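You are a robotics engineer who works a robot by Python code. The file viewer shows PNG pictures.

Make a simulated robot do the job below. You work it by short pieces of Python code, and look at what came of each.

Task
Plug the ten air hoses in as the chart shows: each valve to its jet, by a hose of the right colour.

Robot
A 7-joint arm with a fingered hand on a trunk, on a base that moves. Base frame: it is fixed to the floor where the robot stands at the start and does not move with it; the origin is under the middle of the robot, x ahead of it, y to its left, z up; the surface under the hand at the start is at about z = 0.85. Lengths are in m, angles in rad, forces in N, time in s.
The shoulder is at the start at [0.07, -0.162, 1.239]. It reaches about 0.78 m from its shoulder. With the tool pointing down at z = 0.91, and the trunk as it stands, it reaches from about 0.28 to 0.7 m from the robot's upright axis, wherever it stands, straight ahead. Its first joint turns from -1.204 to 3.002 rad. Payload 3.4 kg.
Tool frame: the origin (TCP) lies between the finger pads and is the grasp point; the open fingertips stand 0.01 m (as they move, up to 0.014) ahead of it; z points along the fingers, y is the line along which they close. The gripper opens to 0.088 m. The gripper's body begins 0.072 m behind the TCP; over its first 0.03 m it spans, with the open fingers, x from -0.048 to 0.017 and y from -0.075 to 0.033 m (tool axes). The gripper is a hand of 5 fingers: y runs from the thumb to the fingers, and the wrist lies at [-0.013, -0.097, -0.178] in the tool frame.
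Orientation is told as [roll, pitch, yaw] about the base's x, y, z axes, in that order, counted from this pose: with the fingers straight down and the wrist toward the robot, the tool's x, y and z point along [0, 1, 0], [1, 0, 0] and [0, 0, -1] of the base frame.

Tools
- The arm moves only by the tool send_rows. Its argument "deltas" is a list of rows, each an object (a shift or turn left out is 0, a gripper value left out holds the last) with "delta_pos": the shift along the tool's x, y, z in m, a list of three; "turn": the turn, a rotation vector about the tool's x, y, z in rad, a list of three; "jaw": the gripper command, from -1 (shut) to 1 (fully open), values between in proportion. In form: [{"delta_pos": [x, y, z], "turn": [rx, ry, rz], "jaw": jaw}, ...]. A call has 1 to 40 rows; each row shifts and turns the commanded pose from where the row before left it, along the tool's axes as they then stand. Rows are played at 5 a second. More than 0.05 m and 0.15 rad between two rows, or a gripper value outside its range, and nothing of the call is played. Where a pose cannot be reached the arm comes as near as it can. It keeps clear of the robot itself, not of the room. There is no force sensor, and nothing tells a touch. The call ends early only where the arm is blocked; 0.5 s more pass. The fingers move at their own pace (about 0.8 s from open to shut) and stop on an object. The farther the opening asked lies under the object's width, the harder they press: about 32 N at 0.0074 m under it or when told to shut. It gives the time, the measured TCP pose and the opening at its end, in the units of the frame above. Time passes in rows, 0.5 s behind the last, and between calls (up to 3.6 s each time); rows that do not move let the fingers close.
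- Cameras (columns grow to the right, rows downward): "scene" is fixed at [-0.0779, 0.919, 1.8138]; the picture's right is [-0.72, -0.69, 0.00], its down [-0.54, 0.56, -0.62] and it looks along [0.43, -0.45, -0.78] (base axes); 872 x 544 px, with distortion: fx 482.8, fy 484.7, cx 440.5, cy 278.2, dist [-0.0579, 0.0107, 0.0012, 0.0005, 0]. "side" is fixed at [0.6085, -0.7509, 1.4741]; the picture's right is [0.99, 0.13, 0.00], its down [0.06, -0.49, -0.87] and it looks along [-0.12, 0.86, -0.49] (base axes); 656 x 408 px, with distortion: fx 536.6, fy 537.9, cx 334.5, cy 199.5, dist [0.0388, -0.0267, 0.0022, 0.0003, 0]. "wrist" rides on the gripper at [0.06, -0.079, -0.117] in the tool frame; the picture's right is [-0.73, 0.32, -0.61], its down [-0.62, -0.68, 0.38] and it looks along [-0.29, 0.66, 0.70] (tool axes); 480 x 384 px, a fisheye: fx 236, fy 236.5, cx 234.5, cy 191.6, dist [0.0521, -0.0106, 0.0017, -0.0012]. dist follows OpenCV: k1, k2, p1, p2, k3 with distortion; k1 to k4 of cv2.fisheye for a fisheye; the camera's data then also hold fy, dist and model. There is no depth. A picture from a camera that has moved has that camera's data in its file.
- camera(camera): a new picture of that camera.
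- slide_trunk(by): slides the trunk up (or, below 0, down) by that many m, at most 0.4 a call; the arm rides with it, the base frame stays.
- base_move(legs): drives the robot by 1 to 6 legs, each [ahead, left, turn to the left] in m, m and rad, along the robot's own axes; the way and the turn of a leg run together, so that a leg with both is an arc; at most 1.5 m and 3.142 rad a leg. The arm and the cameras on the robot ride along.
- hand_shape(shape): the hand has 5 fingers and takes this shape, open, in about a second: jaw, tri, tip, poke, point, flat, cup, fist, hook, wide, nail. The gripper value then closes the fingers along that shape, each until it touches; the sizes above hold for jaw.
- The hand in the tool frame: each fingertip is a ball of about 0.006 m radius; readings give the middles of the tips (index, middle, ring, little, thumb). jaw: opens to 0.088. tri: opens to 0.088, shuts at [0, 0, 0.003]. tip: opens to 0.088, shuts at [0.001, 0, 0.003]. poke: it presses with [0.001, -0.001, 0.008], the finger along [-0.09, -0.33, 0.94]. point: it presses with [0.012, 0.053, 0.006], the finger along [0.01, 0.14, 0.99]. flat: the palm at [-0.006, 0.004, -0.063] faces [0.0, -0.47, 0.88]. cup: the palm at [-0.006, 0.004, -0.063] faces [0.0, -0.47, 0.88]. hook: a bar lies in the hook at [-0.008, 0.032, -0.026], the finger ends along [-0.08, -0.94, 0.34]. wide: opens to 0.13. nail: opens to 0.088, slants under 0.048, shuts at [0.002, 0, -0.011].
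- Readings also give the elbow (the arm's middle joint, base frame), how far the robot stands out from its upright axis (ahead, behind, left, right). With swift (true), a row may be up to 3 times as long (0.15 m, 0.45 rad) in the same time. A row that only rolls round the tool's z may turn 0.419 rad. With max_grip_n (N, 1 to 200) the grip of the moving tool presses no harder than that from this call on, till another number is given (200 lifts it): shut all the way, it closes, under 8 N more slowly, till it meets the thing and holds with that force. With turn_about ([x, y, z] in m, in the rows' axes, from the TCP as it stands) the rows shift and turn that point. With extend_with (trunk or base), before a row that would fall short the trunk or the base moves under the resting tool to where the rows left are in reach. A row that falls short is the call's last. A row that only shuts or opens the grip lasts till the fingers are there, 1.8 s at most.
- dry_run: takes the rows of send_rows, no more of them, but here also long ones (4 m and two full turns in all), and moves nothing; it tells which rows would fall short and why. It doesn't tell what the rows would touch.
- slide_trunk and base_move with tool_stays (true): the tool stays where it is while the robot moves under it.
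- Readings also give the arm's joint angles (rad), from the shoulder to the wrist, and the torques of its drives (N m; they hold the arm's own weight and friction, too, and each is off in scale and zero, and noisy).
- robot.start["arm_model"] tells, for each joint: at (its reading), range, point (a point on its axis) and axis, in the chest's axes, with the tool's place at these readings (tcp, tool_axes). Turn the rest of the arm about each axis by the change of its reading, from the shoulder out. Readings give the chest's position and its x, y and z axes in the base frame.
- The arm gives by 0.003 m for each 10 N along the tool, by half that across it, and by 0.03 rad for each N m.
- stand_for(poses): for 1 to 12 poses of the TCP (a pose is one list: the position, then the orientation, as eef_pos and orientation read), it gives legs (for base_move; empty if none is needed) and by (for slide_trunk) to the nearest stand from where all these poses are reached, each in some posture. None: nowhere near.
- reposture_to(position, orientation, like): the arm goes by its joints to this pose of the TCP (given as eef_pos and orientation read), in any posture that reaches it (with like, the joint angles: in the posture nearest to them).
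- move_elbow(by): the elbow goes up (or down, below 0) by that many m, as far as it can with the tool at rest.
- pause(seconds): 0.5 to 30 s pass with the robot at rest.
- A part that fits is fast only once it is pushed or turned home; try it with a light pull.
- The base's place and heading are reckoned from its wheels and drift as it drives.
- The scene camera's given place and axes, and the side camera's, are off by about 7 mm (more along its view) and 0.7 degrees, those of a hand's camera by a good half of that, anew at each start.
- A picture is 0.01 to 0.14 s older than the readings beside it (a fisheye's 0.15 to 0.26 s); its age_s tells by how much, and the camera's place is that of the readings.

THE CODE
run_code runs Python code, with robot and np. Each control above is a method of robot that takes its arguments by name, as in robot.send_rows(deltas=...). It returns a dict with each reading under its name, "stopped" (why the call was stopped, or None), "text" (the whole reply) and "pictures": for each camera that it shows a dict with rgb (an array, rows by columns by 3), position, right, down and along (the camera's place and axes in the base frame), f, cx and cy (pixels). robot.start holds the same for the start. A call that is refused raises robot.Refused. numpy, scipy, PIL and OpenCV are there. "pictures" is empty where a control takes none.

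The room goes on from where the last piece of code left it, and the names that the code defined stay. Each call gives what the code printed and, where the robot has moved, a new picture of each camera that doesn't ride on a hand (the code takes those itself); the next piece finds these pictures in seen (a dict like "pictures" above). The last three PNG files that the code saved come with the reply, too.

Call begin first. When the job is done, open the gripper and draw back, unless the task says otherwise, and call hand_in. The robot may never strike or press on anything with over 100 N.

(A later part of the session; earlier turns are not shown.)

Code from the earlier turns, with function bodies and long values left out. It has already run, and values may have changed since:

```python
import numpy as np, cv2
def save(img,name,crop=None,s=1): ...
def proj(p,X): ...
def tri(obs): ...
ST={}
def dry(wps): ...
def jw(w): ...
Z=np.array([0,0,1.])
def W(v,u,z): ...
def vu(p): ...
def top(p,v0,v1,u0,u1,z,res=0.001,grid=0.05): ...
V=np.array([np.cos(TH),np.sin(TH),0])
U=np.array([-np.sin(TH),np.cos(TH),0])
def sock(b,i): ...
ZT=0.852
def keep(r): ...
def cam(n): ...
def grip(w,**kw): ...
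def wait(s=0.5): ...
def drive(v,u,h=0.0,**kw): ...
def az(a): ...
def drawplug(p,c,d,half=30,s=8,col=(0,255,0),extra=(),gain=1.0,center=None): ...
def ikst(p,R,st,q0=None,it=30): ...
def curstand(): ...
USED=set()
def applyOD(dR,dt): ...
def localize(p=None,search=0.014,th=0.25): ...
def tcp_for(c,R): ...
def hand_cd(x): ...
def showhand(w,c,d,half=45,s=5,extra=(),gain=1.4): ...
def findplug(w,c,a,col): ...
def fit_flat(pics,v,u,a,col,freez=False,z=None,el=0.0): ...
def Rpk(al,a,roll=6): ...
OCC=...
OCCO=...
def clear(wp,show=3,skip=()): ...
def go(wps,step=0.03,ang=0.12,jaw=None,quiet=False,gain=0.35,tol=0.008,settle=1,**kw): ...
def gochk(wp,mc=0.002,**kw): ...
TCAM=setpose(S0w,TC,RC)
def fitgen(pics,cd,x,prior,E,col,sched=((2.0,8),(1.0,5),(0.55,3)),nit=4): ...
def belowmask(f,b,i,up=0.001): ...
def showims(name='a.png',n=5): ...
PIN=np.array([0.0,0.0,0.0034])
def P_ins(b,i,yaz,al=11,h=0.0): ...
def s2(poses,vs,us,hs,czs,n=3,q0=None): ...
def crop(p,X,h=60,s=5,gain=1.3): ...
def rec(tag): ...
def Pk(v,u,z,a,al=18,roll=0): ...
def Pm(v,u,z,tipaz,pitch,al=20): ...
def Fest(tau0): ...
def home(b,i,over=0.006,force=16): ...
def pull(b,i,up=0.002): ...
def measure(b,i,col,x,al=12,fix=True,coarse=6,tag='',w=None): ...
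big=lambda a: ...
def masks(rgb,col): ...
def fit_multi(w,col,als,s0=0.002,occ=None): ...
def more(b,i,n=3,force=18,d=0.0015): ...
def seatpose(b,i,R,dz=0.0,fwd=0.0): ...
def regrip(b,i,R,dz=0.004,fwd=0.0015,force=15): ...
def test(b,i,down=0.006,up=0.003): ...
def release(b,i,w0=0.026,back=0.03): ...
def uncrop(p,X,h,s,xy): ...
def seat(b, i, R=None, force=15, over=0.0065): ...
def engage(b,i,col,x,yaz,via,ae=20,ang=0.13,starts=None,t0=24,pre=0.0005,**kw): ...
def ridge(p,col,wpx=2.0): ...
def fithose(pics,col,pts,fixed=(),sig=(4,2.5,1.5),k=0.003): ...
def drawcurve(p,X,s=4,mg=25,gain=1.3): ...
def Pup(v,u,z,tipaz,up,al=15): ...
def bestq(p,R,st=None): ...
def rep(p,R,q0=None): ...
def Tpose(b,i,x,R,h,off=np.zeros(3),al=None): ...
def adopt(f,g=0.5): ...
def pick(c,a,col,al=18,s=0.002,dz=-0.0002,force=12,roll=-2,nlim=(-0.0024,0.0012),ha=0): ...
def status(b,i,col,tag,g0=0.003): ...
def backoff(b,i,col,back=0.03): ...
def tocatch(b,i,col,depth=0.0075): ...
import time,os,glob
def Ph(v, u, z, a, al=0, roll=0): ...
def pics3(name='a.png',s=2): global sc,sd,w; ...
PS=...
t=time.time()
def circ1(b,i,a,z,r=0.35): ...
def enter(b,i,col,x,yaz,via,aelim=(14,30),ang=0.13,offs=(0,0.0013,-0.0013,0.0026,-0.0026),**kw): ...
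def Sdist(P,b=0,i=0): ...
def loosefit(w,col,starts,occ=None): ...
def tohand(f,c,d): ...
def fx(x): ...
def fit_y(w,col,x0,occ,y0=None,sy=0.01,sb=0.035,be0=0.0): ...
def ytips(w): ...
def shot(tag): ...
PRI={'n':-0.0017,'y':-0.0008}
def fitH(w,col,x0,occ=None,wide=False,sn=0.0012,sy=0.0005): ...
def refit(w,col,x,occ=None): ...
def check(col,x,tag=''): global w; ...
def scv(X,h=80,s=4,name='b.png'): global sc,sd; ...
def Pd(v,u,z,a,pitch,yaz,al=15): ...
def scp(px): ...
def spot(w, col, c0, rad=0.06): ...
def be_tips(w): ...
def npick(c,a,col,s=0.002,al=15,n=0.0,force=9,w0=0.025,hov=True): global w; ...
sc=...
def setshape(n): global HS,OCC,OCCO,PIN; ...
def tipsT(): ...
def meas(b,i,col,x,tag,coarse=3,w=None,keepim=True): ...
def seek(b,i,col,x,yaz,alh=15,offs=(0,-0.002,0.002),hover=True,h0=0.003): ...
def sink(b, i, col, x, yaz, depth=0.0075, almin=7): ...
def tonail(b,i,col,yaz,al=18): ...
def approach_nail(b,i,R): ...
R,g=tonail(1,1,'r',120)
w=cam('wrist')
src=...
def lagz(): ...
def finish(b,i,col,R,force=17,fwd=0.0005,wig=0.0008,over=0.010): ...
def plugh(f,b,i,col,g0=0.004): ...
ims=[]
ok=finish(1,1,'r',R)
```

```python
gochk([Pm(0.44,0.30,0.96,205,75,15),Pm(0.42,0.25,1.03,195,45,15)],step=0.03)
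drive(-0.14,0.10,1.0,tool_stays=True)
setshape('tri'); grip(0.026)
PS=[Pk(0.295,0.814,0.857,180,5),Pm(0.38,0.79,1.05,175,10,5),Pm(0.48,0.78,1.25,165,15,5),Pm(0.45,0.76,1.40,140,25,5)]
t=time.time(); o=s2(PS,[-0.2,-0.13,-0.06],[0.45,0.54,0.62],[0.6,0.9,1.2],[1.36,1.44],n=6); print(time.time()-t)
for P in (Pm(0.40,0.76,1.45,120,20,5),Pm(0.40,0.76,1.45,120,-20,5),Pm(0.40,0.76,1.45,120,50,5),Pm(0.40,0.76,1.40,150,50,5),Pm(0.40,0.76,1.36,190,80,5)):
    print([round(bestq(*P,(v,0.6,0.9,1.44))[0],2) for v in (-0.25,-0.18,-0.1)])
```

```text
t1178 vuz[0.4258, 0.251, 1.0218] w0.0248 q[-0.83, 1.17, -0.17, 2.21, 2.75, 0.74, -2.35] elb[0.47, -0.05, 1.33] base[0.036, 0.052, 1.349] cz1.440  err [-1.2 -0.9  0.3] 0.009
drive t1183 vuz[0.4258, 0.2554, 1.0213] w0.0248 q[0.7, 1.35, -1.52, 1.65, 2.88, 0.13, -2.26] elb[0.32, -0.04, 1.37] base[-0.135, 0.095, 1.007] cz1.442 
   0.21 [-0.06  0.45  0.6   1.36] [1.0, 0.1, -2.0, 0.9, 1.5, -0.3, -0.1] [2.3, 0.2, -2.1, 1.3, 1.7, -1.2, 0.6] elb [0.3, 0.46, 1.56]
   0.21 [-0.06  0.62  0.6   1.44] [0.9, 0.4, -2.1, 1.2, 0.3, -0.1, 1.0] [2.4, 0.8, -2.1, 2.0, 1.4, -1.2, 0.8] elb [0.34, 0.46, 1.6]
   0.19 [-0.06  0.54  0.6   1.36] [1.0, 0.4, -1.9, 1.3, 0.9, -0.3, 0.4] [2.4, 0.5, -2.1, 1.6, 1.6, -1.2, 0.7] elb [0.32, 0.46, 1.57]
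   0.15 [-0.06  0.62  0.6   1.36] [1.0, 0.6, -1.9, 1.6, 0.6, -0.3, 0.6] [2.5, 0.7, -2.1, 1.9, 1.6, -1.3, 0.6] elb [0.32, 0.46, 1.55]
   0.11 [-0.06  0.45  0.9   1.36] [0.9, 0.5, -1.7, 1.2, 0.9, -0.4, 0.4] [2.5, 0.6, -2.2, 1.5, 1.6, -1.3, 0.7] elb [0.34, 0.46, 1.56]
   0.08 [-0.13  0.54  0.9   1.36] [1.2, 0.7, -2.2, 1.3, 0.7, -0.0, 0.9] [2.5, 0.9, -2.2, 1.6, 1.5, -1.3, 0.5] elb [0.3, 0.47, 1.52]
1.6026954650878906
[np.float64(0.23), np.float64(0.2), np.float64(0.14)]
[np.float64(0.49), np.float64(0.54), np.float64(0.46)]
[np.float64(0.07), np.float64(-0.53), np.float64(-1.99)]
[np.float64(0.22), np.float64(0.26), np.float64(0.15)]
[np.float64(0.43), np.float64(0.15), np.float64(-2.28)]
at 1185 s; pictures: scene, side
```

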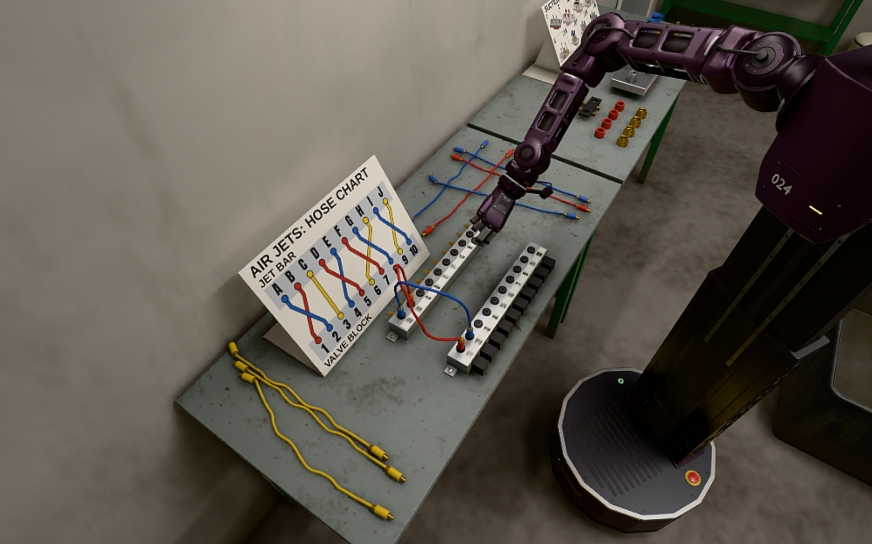

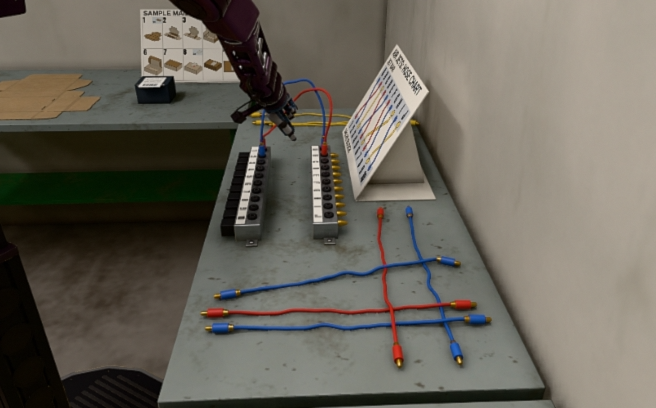

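```python
PL_=[Pk(0.295,0.814,0.857,180,5),Pm(0.36,0.80,1.0,178,-15,5),Pm(0.47,0.78,1.2,160,-35,5),Pm(0.45,0.74,1.40,135,-45,5),Pm(0.42,0.70,1.53,115,-45,5)]
t=time.time(); o=s2(PL_,[-0.2,-0.13,-0.06],[0.45,0.54,0.62],[0.6,0.9,1.2],[1.38,1.44],n=5); print(time.time()-t)
PR_=[Pm(0.42,0.09,1.53,115,-45,5),Pm(0.42,0.09,1.27,110,-45,5),Pm(0.41,0.2,1.15,110,-20,5),Pm(0.39,0.29,1.05,130,25,5),Pm(0.35,0.35,0.97,170,65,5),P_ins(0,2,97,15,0.02),P_ins(0,2,97,10,0.0)]
o=s2(PR_,[-0.3,-0.22,-0.14,-0.06],[0.0,0.1,0.2,0.3],[0.3,0.6,0.9,1.2],[1.34,1.44],n=6); print(time.time()-t)
```

```text
0.33 [-0.06  0.45  0.6   1.38] [1.0, 0.0, -2.0, 0.8, 1.8, -0.3, -0.4] [2.3, 0.8, -1.7, 1.6, 1.8, -0.9, 1.4] elb [0.35, 0.29, 1.53]
   0.28 [-0.06  0.54  1.2   1.38] [0.4, 1.0, -1.3, 1.6, 0.3, -0.3, 0.9] [1.1, 2.1, -0.4, 1.9, 2.1, -1.1, 1.2] elb [0.32, 0.33, 1.48]
   0.21 [-0.06  0.45  0.9   1.38] [1.0, 0.5, -1.8, 1.1, 1.0, -0.2, 0.5] [2.3, 1.2, -1.6, 1.8, 1.7, -1.2, 1.5] elb [0.39, 0.32, 1.48]
   -0.27 [-0.06  0.54  0.6   1.38] [1.0, 0.3, -2.0, 1.2, 0.9, -0.2, 0.5] [1.6, 0.3, -2.6, 1.4, 0.4, 0.3, 1.6] elb [0.38, 0.55, 1.37]
   -0.3 [-0.13  0.45  0.9   1.44] [0.7, 0.2, -1.0, 0.4, -1.5, 0.5, 2.0] [0.7, 0.2, -1.0, 0.4, -1.5, 0.5, 2.0] elb [0.19, 0.55, 1.21]
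1.6083571910858154
   0.1 [-0.22  0.    0.9   1.34] [-0.2, 2.1, 0.5, 0.9, 2.5, -1.3, 0.4] [0.8, 0.3, -1.6, 0.8, -0.9, -0.8, 0.9] elb [0.14, 0.07, 1.13]
   0.05 [-0.22  0.1   0.9   1.44] [0.6, 1.8, -0.2, 1.2, 2.4, -1.3, 0.3] [0.6, 0.2, -1.7, 0.3, -1.2, -0.9, 1.5] elb [0.09, 0.16, 1.18]
   0.04 [-0.06  0.3   0.3   1.44] [0.1, 1.8, 0.4, 1.4, 2.6, -1.4, 0.2] [0.2, 0.4, -1.3, 1.1, -1.9, -0.8, 1.1] elb [0.14, 0.1, 1.15]
   0.03 [-0.14  0.2   0.6   1.44] [0.5, 1.7, 0.1, 1.4, 2.3, -1.4, 0.4] [0.4, 0.3, -1.5, 0.9, -1.5, -1.0, 1.1] elb [0.15, 0.11, 1.17]
   0.03 [-0.22  0.2   0.6   1.44] [-0.4, 1.9, 0.6, 0.9, 2.6, -1.4, 0.1] [0.5, 0.2, -1.4, 0.4, -1.8, -0.8, 1.6] elb [0.08, 0.17, 1.18]
   0.0 [-0.22  0.    1.2   1.34] [0.5, 2.1, -0.1, 0.9, 2.4, -1.4, 0.4] [0.6, 0.7, -1.4, 1.1, -0.9, -1.0, 0.9] elb [0.18, 0.08, 1.14]
4.334496259689331
at 1185 s; pictures: none, as the robot has not moved
```

```python
rep(*Pm(0.42,0.24,1.2,170,0,5),q0=[0.5,1.8,-0.9,1.9,0.3,-0.3,0.9])
drive(-0.07,0.54,1.2)
rep(*Pk(0.36,0.78,1.02,175,5),q0=[0.4,1.3,-1.3,1.8,0.3,-0.3,0.9])
pics3()
save(top(sc,0.24,0.82,0.62,0.90,ZT+0.004,0.0006),'b.png')
```

```text
like [-0.47  2.14 -0.37  1.77  0.24  0.33  1.61] 0.43
repost t1190 vuz[0.421, 0.239, 1.2037] w0.0258 q[-0.46, 2.16, -0.4, 1.79, 0.3, 0.33, 1.55] elb[0.31, 0.01, 1.58] base[-0.135, 0.095, 1.007] cz1.443 
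drive t1193 vuz[0.4563, 0.8027, 1.203] w0.0258 q[-0.45, 2.16, -0.4, 1.79, 0.3, 0.33, 1.55] elb[0.39, 0.56, 1.58] base[-0.063, 0.557, 1.195] cz1.442 
like [ 0.46  1.41 -1.29  1.89  0.52 -0.27  0.88] 0.62
repost t1196 vuz[0.3597, 0.781, 1.0236] w0.0258 q[0.56, 1.44, -1.38, 1.93, 0.5, -0.29, 0.91] elb[0.41, 0.49, 1.38] base[-0.063, 0.557, 1.195] cz1.431
at 1196 s; pictures: scene, side, a.png, b.png
```

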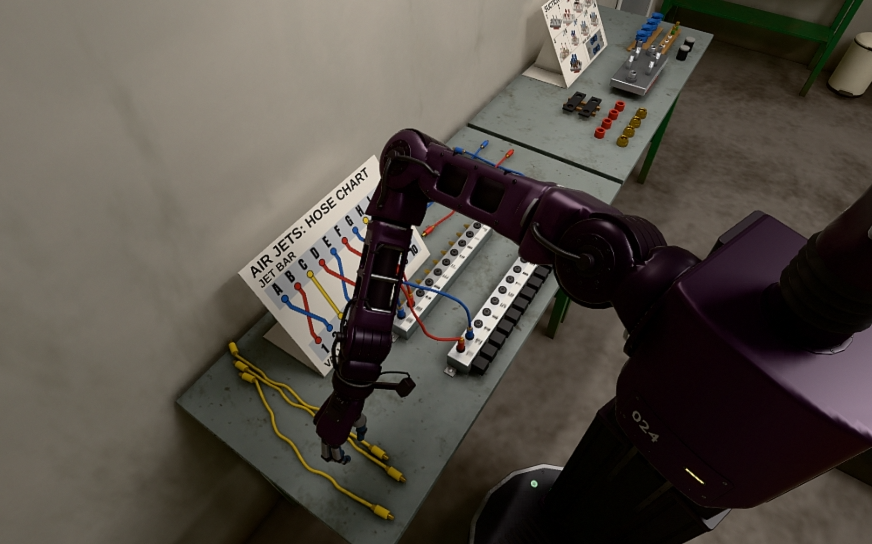

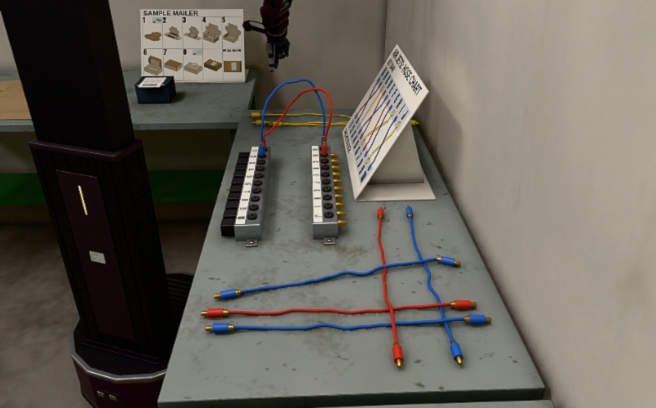

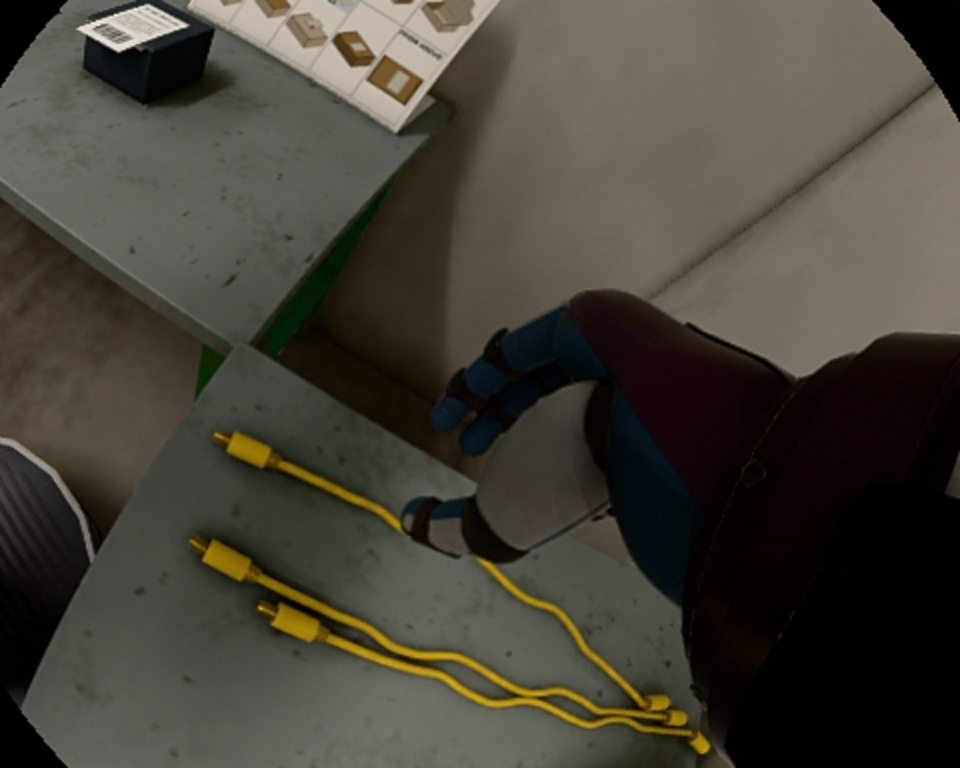

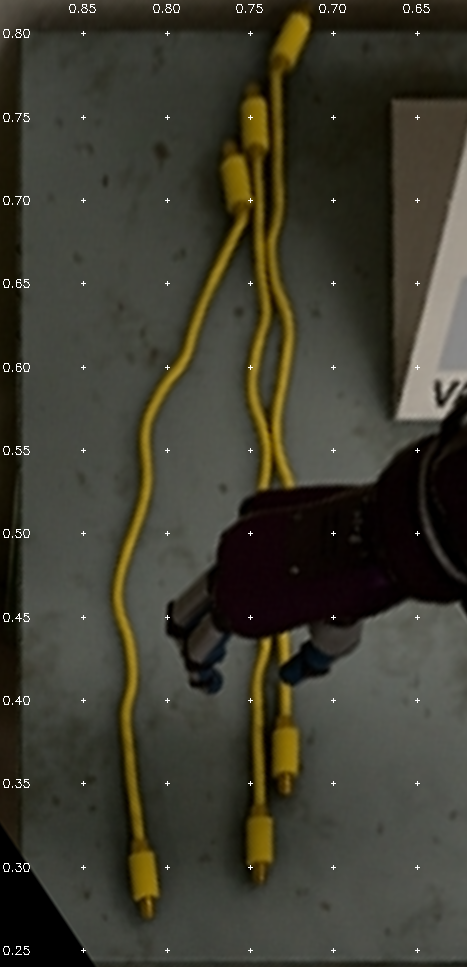

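```python
src='''
def tpick(c,a,col,s=0.0,al=5,n=-0.0012,force=12,w0=0.025,hov=True):
    global w
    if hov:
        Rp=Rpk(al,a,0); go([(tcp_for(c-(s+0.014)*az(a)+0.028*Z,Rp),Rp,0.015)],step=0.03,quiet=True,settle=3,jaw=jw(0.027)); w=cam('wrist')
        c2,d2,a2,e=findplug(w,c,a,col); print('plug',vu(c2).round(4),round(a2,1),'res',round(e,3),'moved',(vu(c2-c)*1000).round(1)); ims.append(drawplug(w,c2,az(a2),40,4,gain=1.4))
        assert e<0.2 and np.linalg.norm(c2-c)<0.012,'plug not where expected'
        c,a=c2,a2
    Rp=Rpk(al,a,0); g=c-s*az(a)
    go([(tcp_for(g+0.016*Z,Rp),Rp),(tcp_for(g+0.008*Z,Rp),Rp)],step=0.01,jaw=jw(w0),quiet=True,settle=1)
    go([(tcp_for(g+n*Z,Rp),Rp)],step=0.004,gain=0,quiet=True,settle=3)
    for k in range(4):
        w=cam('wrist'); c1,d1,a1,e1=findplug(w,c,a,col); xp=tohand(w,c1,d1); print('   down',fx(xp),'r%.2f'%e1)
        if k==3 or (-0.0012<xp[1]-n<0.0006 and abs(xp[2]-0.0005)<0.002 and abs(xp[0]-s)<0.0018 and abs(xp[4])<0.08): break
        R2=Rpk(al,a1,0) if abs(xp[4])>0.05 else ST['R']; dd=(c1-s*d1+n*Z-0.0005*R2[:,1])-(w['tp']+w['tR']@PIN)
        go([(ST['p']+ST['R']@PIN-R2@PIN+dd*[0.7,0.7,0.9],R2)],step=0.004,gain=0,quiet=True,settle=3); c,a=c1,a1
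    xs0,_=fit_y(w,col,xp,OCCO); ims.append(showhand(w,*hand_cd(xp),40,4))
    keep(robot.send_rows(deltas=[{'jaw':-1},{'jaw':-1},{},{}],max_grip_n=5)); w=cam('wrist'); f=dict(w); f['occ']=OCC
    c2,d2,a2,e2=fit_flat([f],*vu(c1)[:2],a1,col); xq=tohand(w,c2,d2); print('   shut',fx(xq),'r%.2f'%e2,'tips y %.1f'%ytri(w))
    PRI['n'],PRI['y']=xq[1],xq[2]
    go([(ST['p']+0.004*Z,ST['R']),(ST['p']+0.016*Z,ST['R'])],step=0.006,max_grip_n=force,quiet=True,settle=3,gain=0)
    x=check(col,xq,'lifted'); xs,_=fit_y(w,col,x,OCC); PRI['al']=x[3]
    print('   size y: before %.1f (plane %.1f) lifted %.1f'%(xs0[2]*1000,xp[2]*1000,xs[2]*1000),'tips y %.1f'%ytri(w))
    return x
def ytri(w): t=w['tips']; return ((t[0,1]+t[1,1])/4+t[4,1]/2)*1000
def check(col,x,tag=''):
    global w
    w=cam('wrist'); x=refit(w,col,x); print('  ',tag,fx(x),'r%.2f'%ST['he'],'ty %.1f'%ytri(w),'w',w['w']); ims.append(showhand(w,*hand_cd(x),40,4)); return x
def landmark(c,vu0):
    dt=(W(*vu0,0)-c)*[1,1,0]; print('landmark shift',(vu(dt)*1000).round(1)); applyOD(np.eye(3),dt); return c+dt
'''
open('lib41.py','w').write(src); exec(src)
gochk([Pk(0.315,0.812,0.90,180,5)],settle=3); w=cam('wrist'); ims=[]
c,d,a,e=spot(w,'y',W(0.295,0.814,0),0.045); ims.append(drawplug(w,c,d,40,4))
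if abs(((a-180+180)%360)-180)<25 and e<0.2:
    c=landmark(c,(0.295,0.814))
    x=tpick(c,a,'y')
showims()
```

```text
t1197 vuz[0.3178, 0.8091, 0.9033] w0.0258 q[0.38, 1.04, -1.31, 1.52, 0.26, -0.2, 0.94] elb[0.37, 0.54, 1.27] base[-0.063, 0.557, 1.195] cz1.439  err [ 2.5 -3.2 -0.3] 0.008
spot [0.2944 0.8136 0.8578] 187.3 r0.20 1477
at 1197 s; pictures: scene, side, a.png
```

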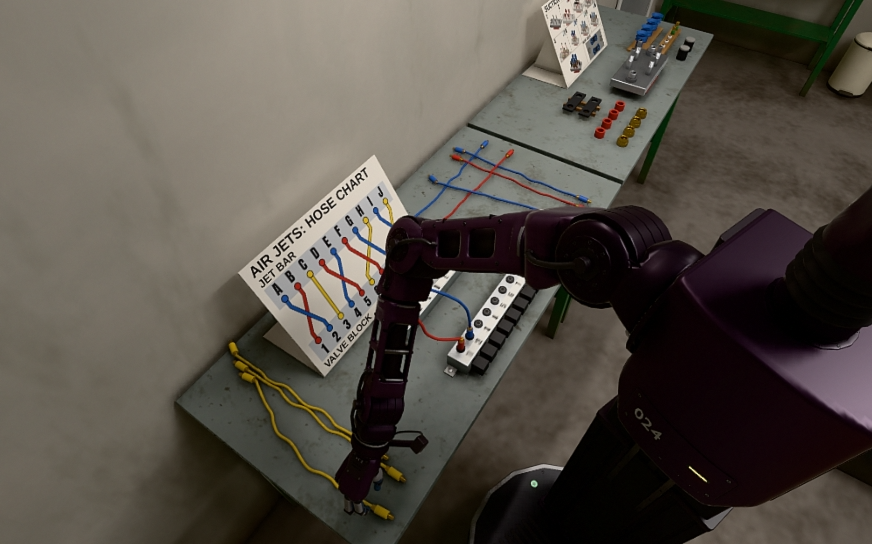

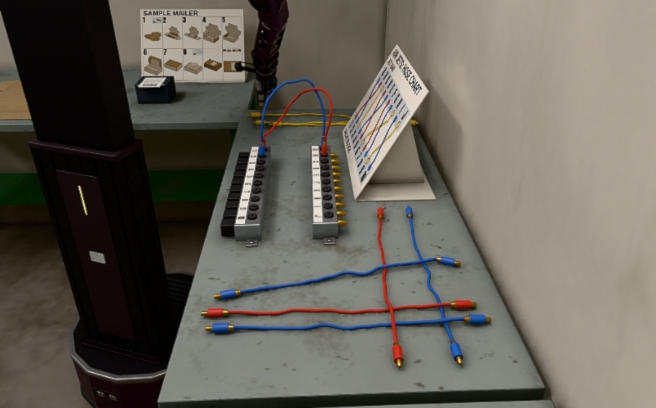

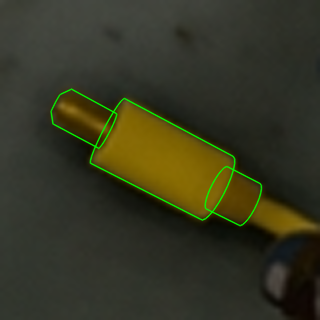

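```python
masks0=masks
def ymask(rgb):
    f=rgb.astype(np.float32); r,g,b=f[...,0],f[...,1],f[...,2]; s=r+g+b
    ch=np.clip(np.minimum(r,1.45*g)-b-0.06*s,0,None); loc=cv2.dilate(cv2.GaussianBlur(ch,(0,0),0.5),np.ones((5,5),np.uint8))
    sat=np.clip(((np.minimum(r,g*1.45)-b)/(s+20)-0.12)/0.22,0,1)
    m=np.clip((ch/np.maximum(loc,14)-0.1)/0.72,0,1)
    return np.minimum(np.maximum(m,np.clip(((np.minimum(r,g*1.45)-b)/(s+20)-0.33)/0.1,0,1)*np.clip(ch/np.maximum(loc,14)*2.2-0.3,0,1)),sat)
def masks(rgb,col):
    if col=='y': m=ymask(rgb); return m,m
    return masks0(rgb,col)
u0=proj(w,c).astype(int); sub=w['rgb'][u0[1]-30:u0[1]+30,u0[0]-30:u0[0]+30]
c2,d2,a2,e2=findplug(w,c,a,'y'); print(vu(c2),a2,e2)
g3=lambda m: np.repeat((m*255).astype(np.uint8)[...,None],3,2)
save(np.hstack([cv2.resize(q,None,fx=8,fy=8,interpolation=cv2.INTER_NEAREST) for q in (sub,g3(masks0(sub,'y')[0]),g3(ymask(sub)))]+[drawplug(w,c2,d2,30,8,gain=1.5)]),'a.png')
print(sub[30,18:45:2].tolist())
```

```text
[0.2948 0.8136 0.8578] 186.92873544902426 0.08803474844327515
[[125, 99, 2], [129, 101, 2], [133, 105, 3], [135, 107, 4], [135, 106, 3], [136, 107, 2], [136, 107, 2], [136, 108, 3], [133, 105, 2], [131, 103, 2], [127, 99, 2], [122, 95, 1], [116, 91, 2], [111, 87, 6]]
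at 1197 s; pictures: a.png
```

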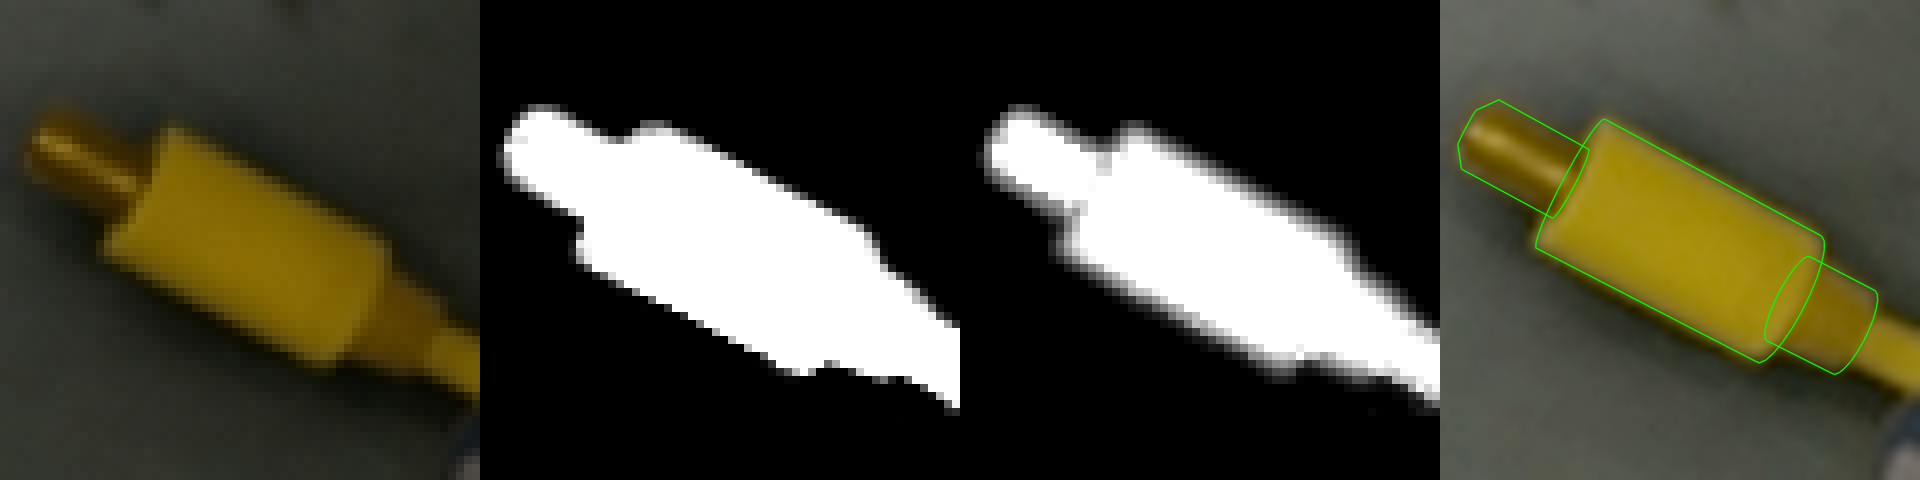

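```python
ims=[]; c,a=c2,a2
x=tpick(c,a,'y'); showims()
PL_=[Pm(0.33,0.81,0.95,184,-8,5),Pm(0.38,0.80,1.05,178,-20,5),Pm(0.47,0.78,1.2,160,-35,5),Pm(0.45,0.74,1.40,135,-45,5),Pm(0.42,0.70,1.53,118,-45,5)]
print(dry(PL_)[:400])
```

```text
plug [0.2943 0.8136 0.8578] 187.2 res 0.087 moved [-0.5 -0.  -0. ]
   down [-2.2  0.9  1.6] [ 5.  -1.1] r0.08
   down [-1.1 -1.1 -0. ] [ 5.  -0.6] r0.08
   shut [-0.4 -1.7 -1.4] [ 4.9 -4.3] r0.09 tips y -1.8
   lifted [-0.7 -1.6 -1.1] [9.  0.1] r0.09 ty -1.2 w 0.0092
   size y: before 2.6 (plane -0.0) lifted 6.1 tips y -1.2
every row is in reach
fingertips at the last pose, as now bent (base frame): [[0.302, 0.768, 1.536], [0.308, 0.761, 1.526], [0.329, 0.711, 1.552], [0.335, 0.703, 1.548], [0.289, 0.751, 1.532]]
at 1205 s; pictures: scene, side, a.png
```

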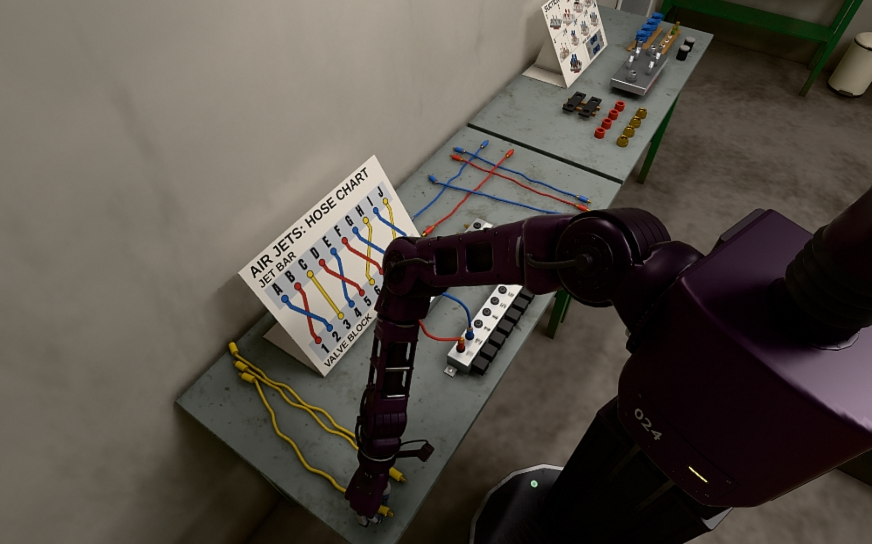

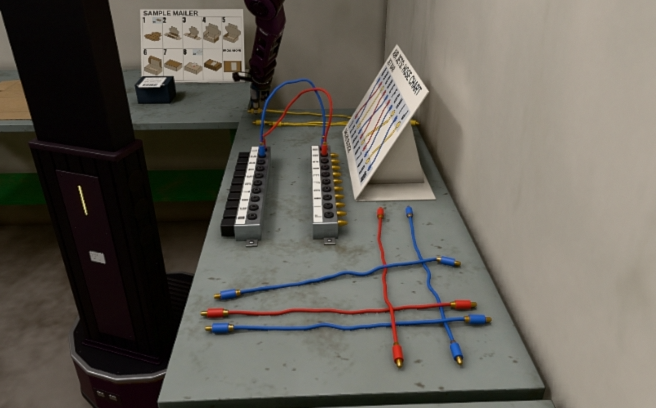

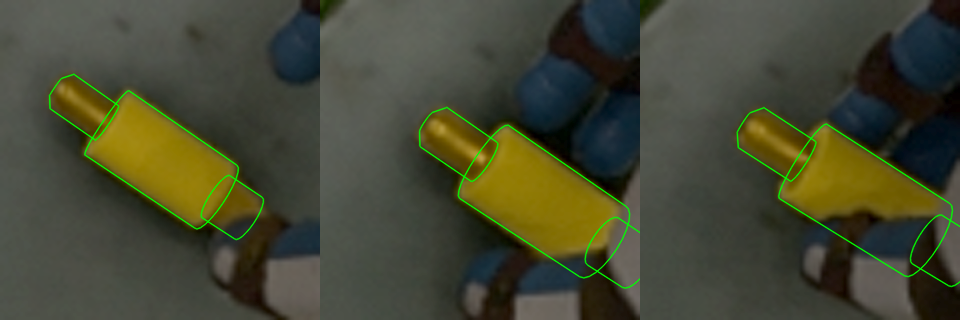

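```python
src='''
PRI['be']=0.0
def fitH(w,col,x0,occ=None,wide=False,sn=0.0012,sy=0.0005):
    p=dict(TCAM); p['rgb']=w['rgb']; p['occ']=OCC if occ is None else occ
    x,e=fitgen([p],hand_cd,x0,lambda x:np.array([(x[0]-x0[0])/0.01,(x[1]-PRI['n'])/sn,(x[2]-PRI['y'])/sy,(x[4]-PRI['be'])/0.025]),[5e-5,5e-5,5e-5,3e-3,3e-3],col,((2.5,10),(1.3,6),(0.55,3)) if wide else ((1.3,6),(0.55,3)),nit=5)
    ST['he']=e; return x
'''
open('lib42.py','w').write(src); exec(src); PRI['be']=np.radians(-3)
s=open('lib41.py').read().replace("PRI['n'],PRI['y']=xq[1],xq[2]","PRI['n'],PRI['y'],PRI['be']=xq[1],xq[2],0.7*xq[4]"); open('lib41.py','w').write(s); exec(s)
ims=[]
go(PL_[:3],step=0.025,ang=0.1,quiet=True,settle=2); x=check('y',x,'1.2')
assert ST['he']<0.2
go(PL_[3:],step=0.025,ang=0.1,settle=5); x=check('y',x,'top'); showims(); save(w['rgb'],'c.png',None,2)
```

```text
1.2 [-0.5 -1.5 -1.4] [ 3.2 -3.3] r0.15 ty -0.8 w 0.0097
t1213 vuz[0.4298, 0.7124, 1.4908] w0.0086 q[0.66, 2.55, -0.92, 2.04, 0.09, 0.57, 3.03] elb[0.24, 0.37, 1.65] base[-0.063, 0.557, 1.195] cz1.447  err [  8.3  14.7 -41.5] 0.102
out of reach, approached as far as the arm can: row 14 (row 14: joint 2, 7 at its end (1 is at the shoulder); short by 0.021 m and 0.052 rad)
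Traceback (most recent call last):
  File "code204", line 13, in <module>
    go(PL_[3:],step=0.025,ang=0.1,settle=5); x=check('y',x,'top'); showims(); save(w['rgb'],'c.png',None,2)
    ~~^^^^^^^^^^^^^^^^^^^^^^^^^^^^^^^^^^^^^
Stop
at 1213 s; pictures: scene, side
```

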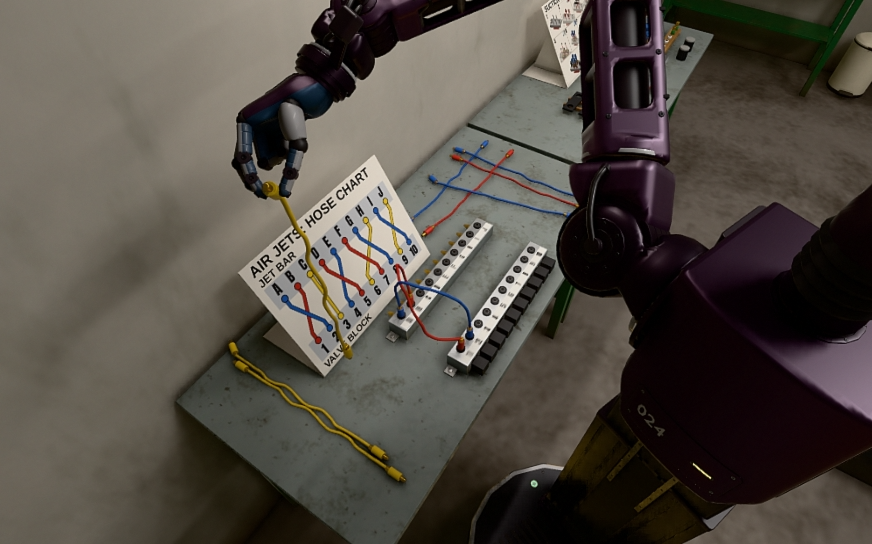

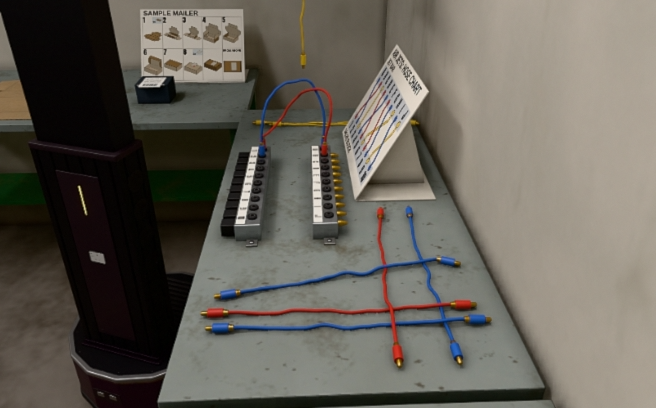

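```python
x=check('y',x,'top'); sc=cam('scene'); sd=cam('side')
X,r=tri([(sc,(350,359)),(sd,(304,69))]); print(vu(X),r)
Xa,r=tri([(sc,(403,283)),(sd,(306,79))]); print('blue apex',vu(Xa),r)
save(np.hstack([crop(sc,X,30,8),crop(sd,X,30,8)]),'a.png')
print(vu(ST['mR'].T).round(2))
for P in (Pm(0.42,0.70,1.55,118,-45,5),Pm(0.42,0.70,1.55,100,-45,5),Pm(0.42,0.70,1.55,100,-20,5),Pm(0.42,0.70,1.53,110,-10,5),Pm(0.45,0.75,1.55,110,-30,5),Pm(0.42,0.70,1.55,135,-30,5)):
    sc_,q=ikst(*P,curstand(),ST['q'],it=60); print(round(sc_,2),q.round(2),dry([P])[:100].replace('\n',' '))
```

```text
top [-0.5 -1.3 -1.2] [-1.4 -2.5] r0.11 ty -1.6 w 0.0086
[0.4573 0.6638 1.0485] [array([-1.5, -1. ]), array([-1. ,  0.5])]
blue apex [0.4635 0.4868 1.0731] [array([-0.6, -0.4]), array([-0.5,  0.2])]
[[-0.35  0.53  0.77]
 [ 0.83  0.56 -0.  ]
 [-0.43  0.64 -0.64]]
-2.22 [ 0.6   2.57 -0.88  2.    0.26  0.67  3.  ] would fall short: row 1 (row 1: joint 2, 7 at its end (1 is at the shoulder); short by 0.063 m and 0
-5.28 [ 0.54  2.57 -0.89  2.23  0.5   0.43  3.  ] would fall short: row 1 (row 1: joint 2, 7 at its end (1 is at the shoulder); short by 0.064 m and 0
-8.05 [ 0.33  2.57 -0.82  2.17  0.36  0.61  3.  ] would fall short: row 1, 2 (row 1: joint 2, 7 at its end (1 is at the shoulder); short by 0.033 m an
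-7.03 [ 0.31  2.57 -0.76  2.13  0.13  0.61  3.  ] would fall short: row 1, 2 (row 1: joint 2, 7 at its end (1 is at the shoulder); short by 0.023 m an
-4.19 [ 0.26  2.57 -0.76  1.96  0.35  0.54  3.  ] would fall short: row 1 (row 1: joint 2, 7 at its end (1 is at the shoulder); short by 0.074 m and 0
-0.85 [ 0.54  2.57 -0.73  1.78 -0.02  0.93  3.  ] would fall short: row 1 (row 1: joint 2, 7 at its end (1 is at the shoulder); short by 0.062 m and 0
at 1216 s; pictures: scene, side, a.png
```

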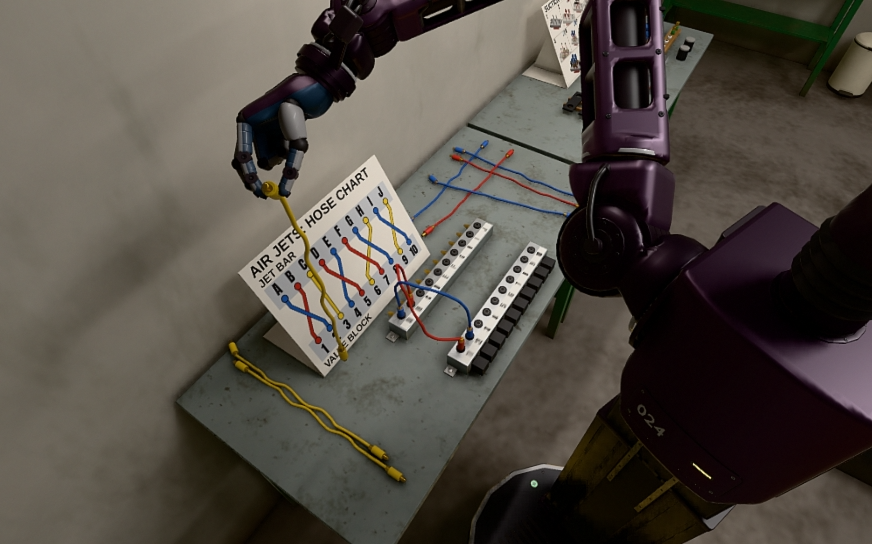

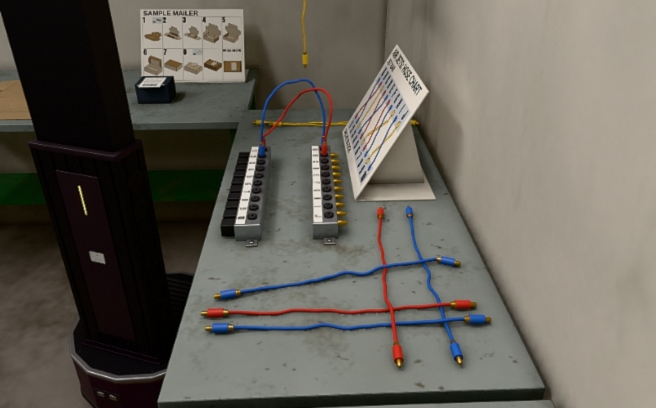

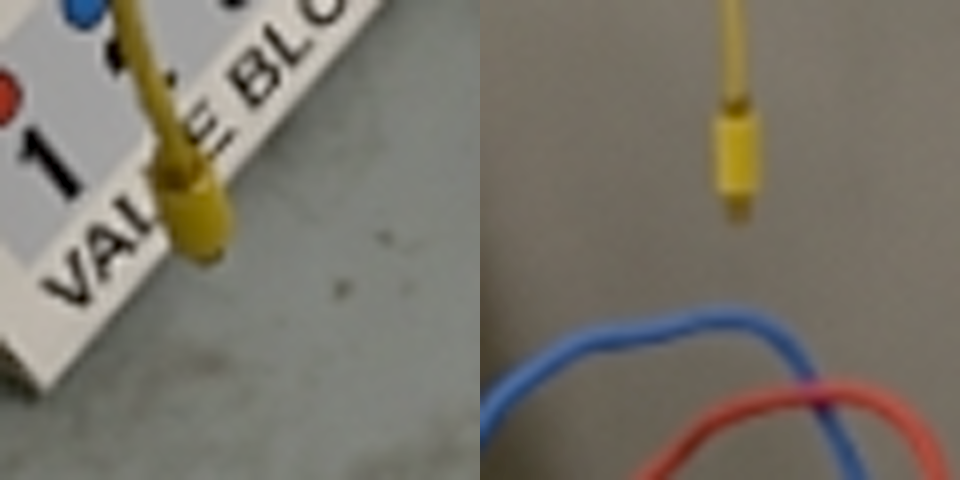

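```python
drive(-0.205,0.557,1.195); wait(1.0)
drive(-0.205,0.10,1.195)
drive(-0.10,-0.09,1.195); wait(2.0); ims=[]
x=check('y',x,'right'); pics3('c.png')
print(vu(ST['mp']))
PR_=[Pm(0.40,0.07,1.30,118,-45,3),Pm(0.40,0.17,1.17,115,-25,3),Pm(0.39,0.27,1.06,130,20,3),Pm(0.35,0.34,0.98,168,62,5),P_ins(0,2,97,13,0.03),P_ins(0,2,97,13,0.0),P_ins(0,2,97,8,0.0)]
print(dry(PR_)[:400])
o=s2(PR_,[-0.24,-0.17,-0.10],[-0.09,0.0,0.1,0.2],[0.6,0.9,1.195],[1.36,1.44],n=6,q0=ST['q'])
```

```text
drive t1218 vuz[0.2902, 0.7087, 1.4908] w0.0088 q[0.66, 2.55, -0.92, 2.04, 0.09, 0.57, 3.03] elb[0.1, 0.36, 1.65] base[-0.204, 0.561, 1.193] cz1.447 
drive t1223 vuz[0.2931, 0.2669, 1.4909] w0.0075 q[0.66, 2.56, -0.92, 2.04, 0.09, 0.56, 3.03] elb[0.1, -0.08, 1.65] base[-0.205, 0.111, 1.2] cz1.446 
drive t1226 vuz[0.3986, 0.0619, 1.4902] w0.0075 q[0.66, 2.56, -0.92, 2.04, 0.09, 0.56, 3.03] elb[0.21, -0.28, 1.65] base[-0.1, -0.088, 1.189] cz1.447 
   right [ 0.1 -1.3 -1.3] [-0.3 -1.9] r0.16 ty -1.9 w 0.0075
[0.4002 0.0618 1.4913]
would fall short: row 7, 8, 9 (row 7: the arm is stretched; short by 0.007 m and 0.052 rad; the last pose is in reach with the trunk moved by -0.15 m; with extend_with the robot looks for a place from which the rows are in reach)
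fingertips at the last pose, as now bent (base frame): [[0.273, 0.441, 0.903], [0.273, 0.442, 0.918], [0.224, 0.413, 0.94], [0.222, 0.412, 0.95], [0.278, 0.42, 0.911]]
   0.32 [-0.17  0.2   0.9   1.44] [0.9, 2.1, -1.6, 1.5, 0.0, 1.0, 2.4] [0.1, 0.5, -0.9, 0.9, -1.8, -0.9, 1.2] elb [0.12, 0.12, 1.16]
   0.18 [-0.24  0.1   1.2   1.44] [1.0, 2.2, -1.7, 1.3, 0.1, 1.0, 2.5] [0.4, 0.4, -0.9, 0.2, -1.8, -0.9, 1.6] elb [0.07, 0.19, 1.17]
   0.17 [-0.17  0.1   1.2   1.44] [1.1, 2.4, -1.8, 1.6, 0.1, 0.8, 2.4] [0.2, 0.5, -1.0, 0.8, -1.4, -1.0, 1.2] elb [0.15, 0.13, 1.17]
   0.13 [-0.1   0.2   0.9   1.44] [1.0, 2.3, -1.7, 1.8, 0.0, 0.9, 2.4] [0.0, 0.5, -0.9, 1.1, -1.7, -1.0, 1.0] elb [0.17, 0.1, 1.15]
   0.08 [-0.17  0.2   1.2   1.36] [1.0, 2.5, -1.7, 1.3, 0.1, 1.2, 2.5] [-0.3, 0.8, -0.5, 1.5, -1.4, -1.0, 0.9] elb [0.17, 0.08, 1.13]
   0.07 [-0.24  0.2   1.2   1.44] [1.2, 2.1, -1.9, 0.8, 0.0, 1.3, 2.4] [0.1, 0.7, -1.0, 0.7, -1.5, -1.0, 1.5] elb [0.11, 0.18, 1.19]
at 1232 s; pictures: scene, side, c.png
```

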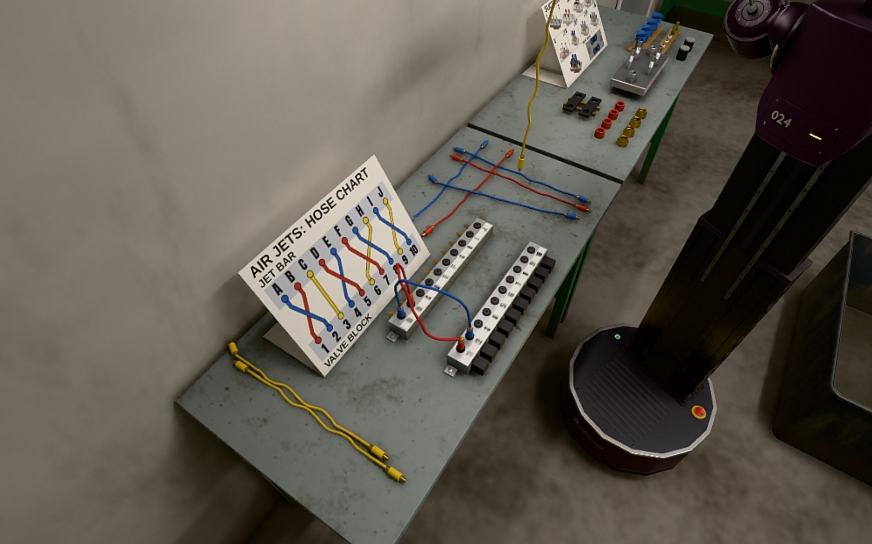

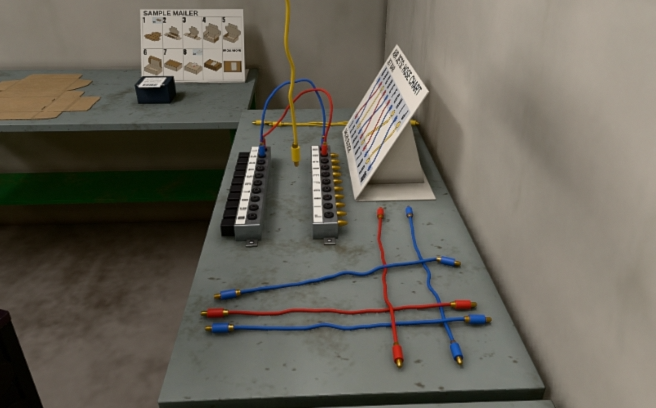

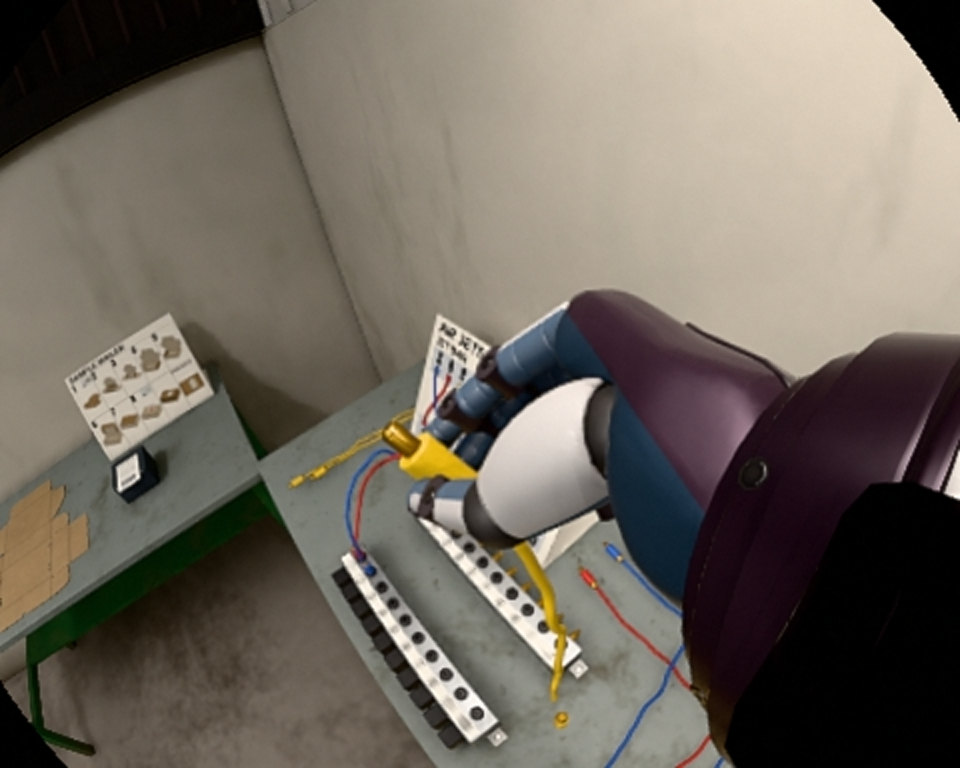

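```python
ims=[]
gochk([Pm(0.395,0.06,1.30,122,-45,0),Pm(0.39,0.12,1.255,120,-42,0),Pm(0.39,0.19,1.17,118,-25,0),Pm(0.385,0.27,1.07,130,12,0)],step=0.02,ang=0.08,settle=3); x=check('y',x,'laid')
drive(-0.15,0.19,0.92,tool_stays=True); x=check('y',x,'moved')
w=localize(); showims(); scv(W(0.42,0.15,0.95),90)
PR_=[Pm(0.36,0.32,1.0,160,50,0),Pm(0.345,0.36,0.97,180,72,3),P_ins(0,2,97,12,0.03),P_ins(0,2,97,12,0.0),P_ins(0,2,97,3,0.0)]
print(dry(PR_)[:400]); clear(PR_[:4],5); clear(PR_[4:]*2,5)
```

```text
t1241 vuz[0.3853, 0.2695, 1.0748] w0.0079 q[0.66, 0.86, -0.94, 1.67, 0.35, -1.42, 1.14] elb[0.34, -0.03, 1.29] base[-0.1, -0.088, 1.189] cz1.447  err [ 0.5 -1.3  1.3] 0.008
   laid [-1.  -1.2 -1.2] [-3.5 -3. ] r0.18 ty -2.3 w 0.0079
drive t1248 vuz[0.3774, 0.2734, 1.0747] w0.0068 q[0.3, 1.39, -0.94, 2.07, 0.31, -1.02, 1.26] elb[0.28, -0.0, 1.38] base[-0.15, 0.183, 0.943] cz1.446 
   moved [-0.4 -0.7 -1.3] [-9.8 -1.9] r0.18 ty -1.8 w 0.0068
localize n 7 good 7 shift [ 4.  -4.7 -0.2] yaw 0.0004 tilt [0.0003 0.    ] res 0.06
every row is in reach
fingertips at the last pose, as now bent (base frame): [[0.268, 0.446, 0.902], [0.268, 0.447, 0.917], [0.217, 0.418, 0.934], [0.213, 0.417, 0.944], [0.274, 0.426, 0.909]]
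clear [('plug0_1', 7, 'idip', '10/11'), ('vsock', 9, 'thip', '11/11'), ('valve', 13, 'idip', '11/11'), ('coil', 17, 'ipip', '11/11'), ('table', 28, 'cam', '11/11')]
clear [('vsock', 6, 'thip', '0/1'), ('plug0_1', 7, 'idip', '0/1'), ('coil', 9, 'imcp', '0/1'), ('valve', 9, 'ipip', '0/1'), ('table', 11, 'cam', '0/1')]
at 1253 s; pictures: scene, side, a.png, b.png
```

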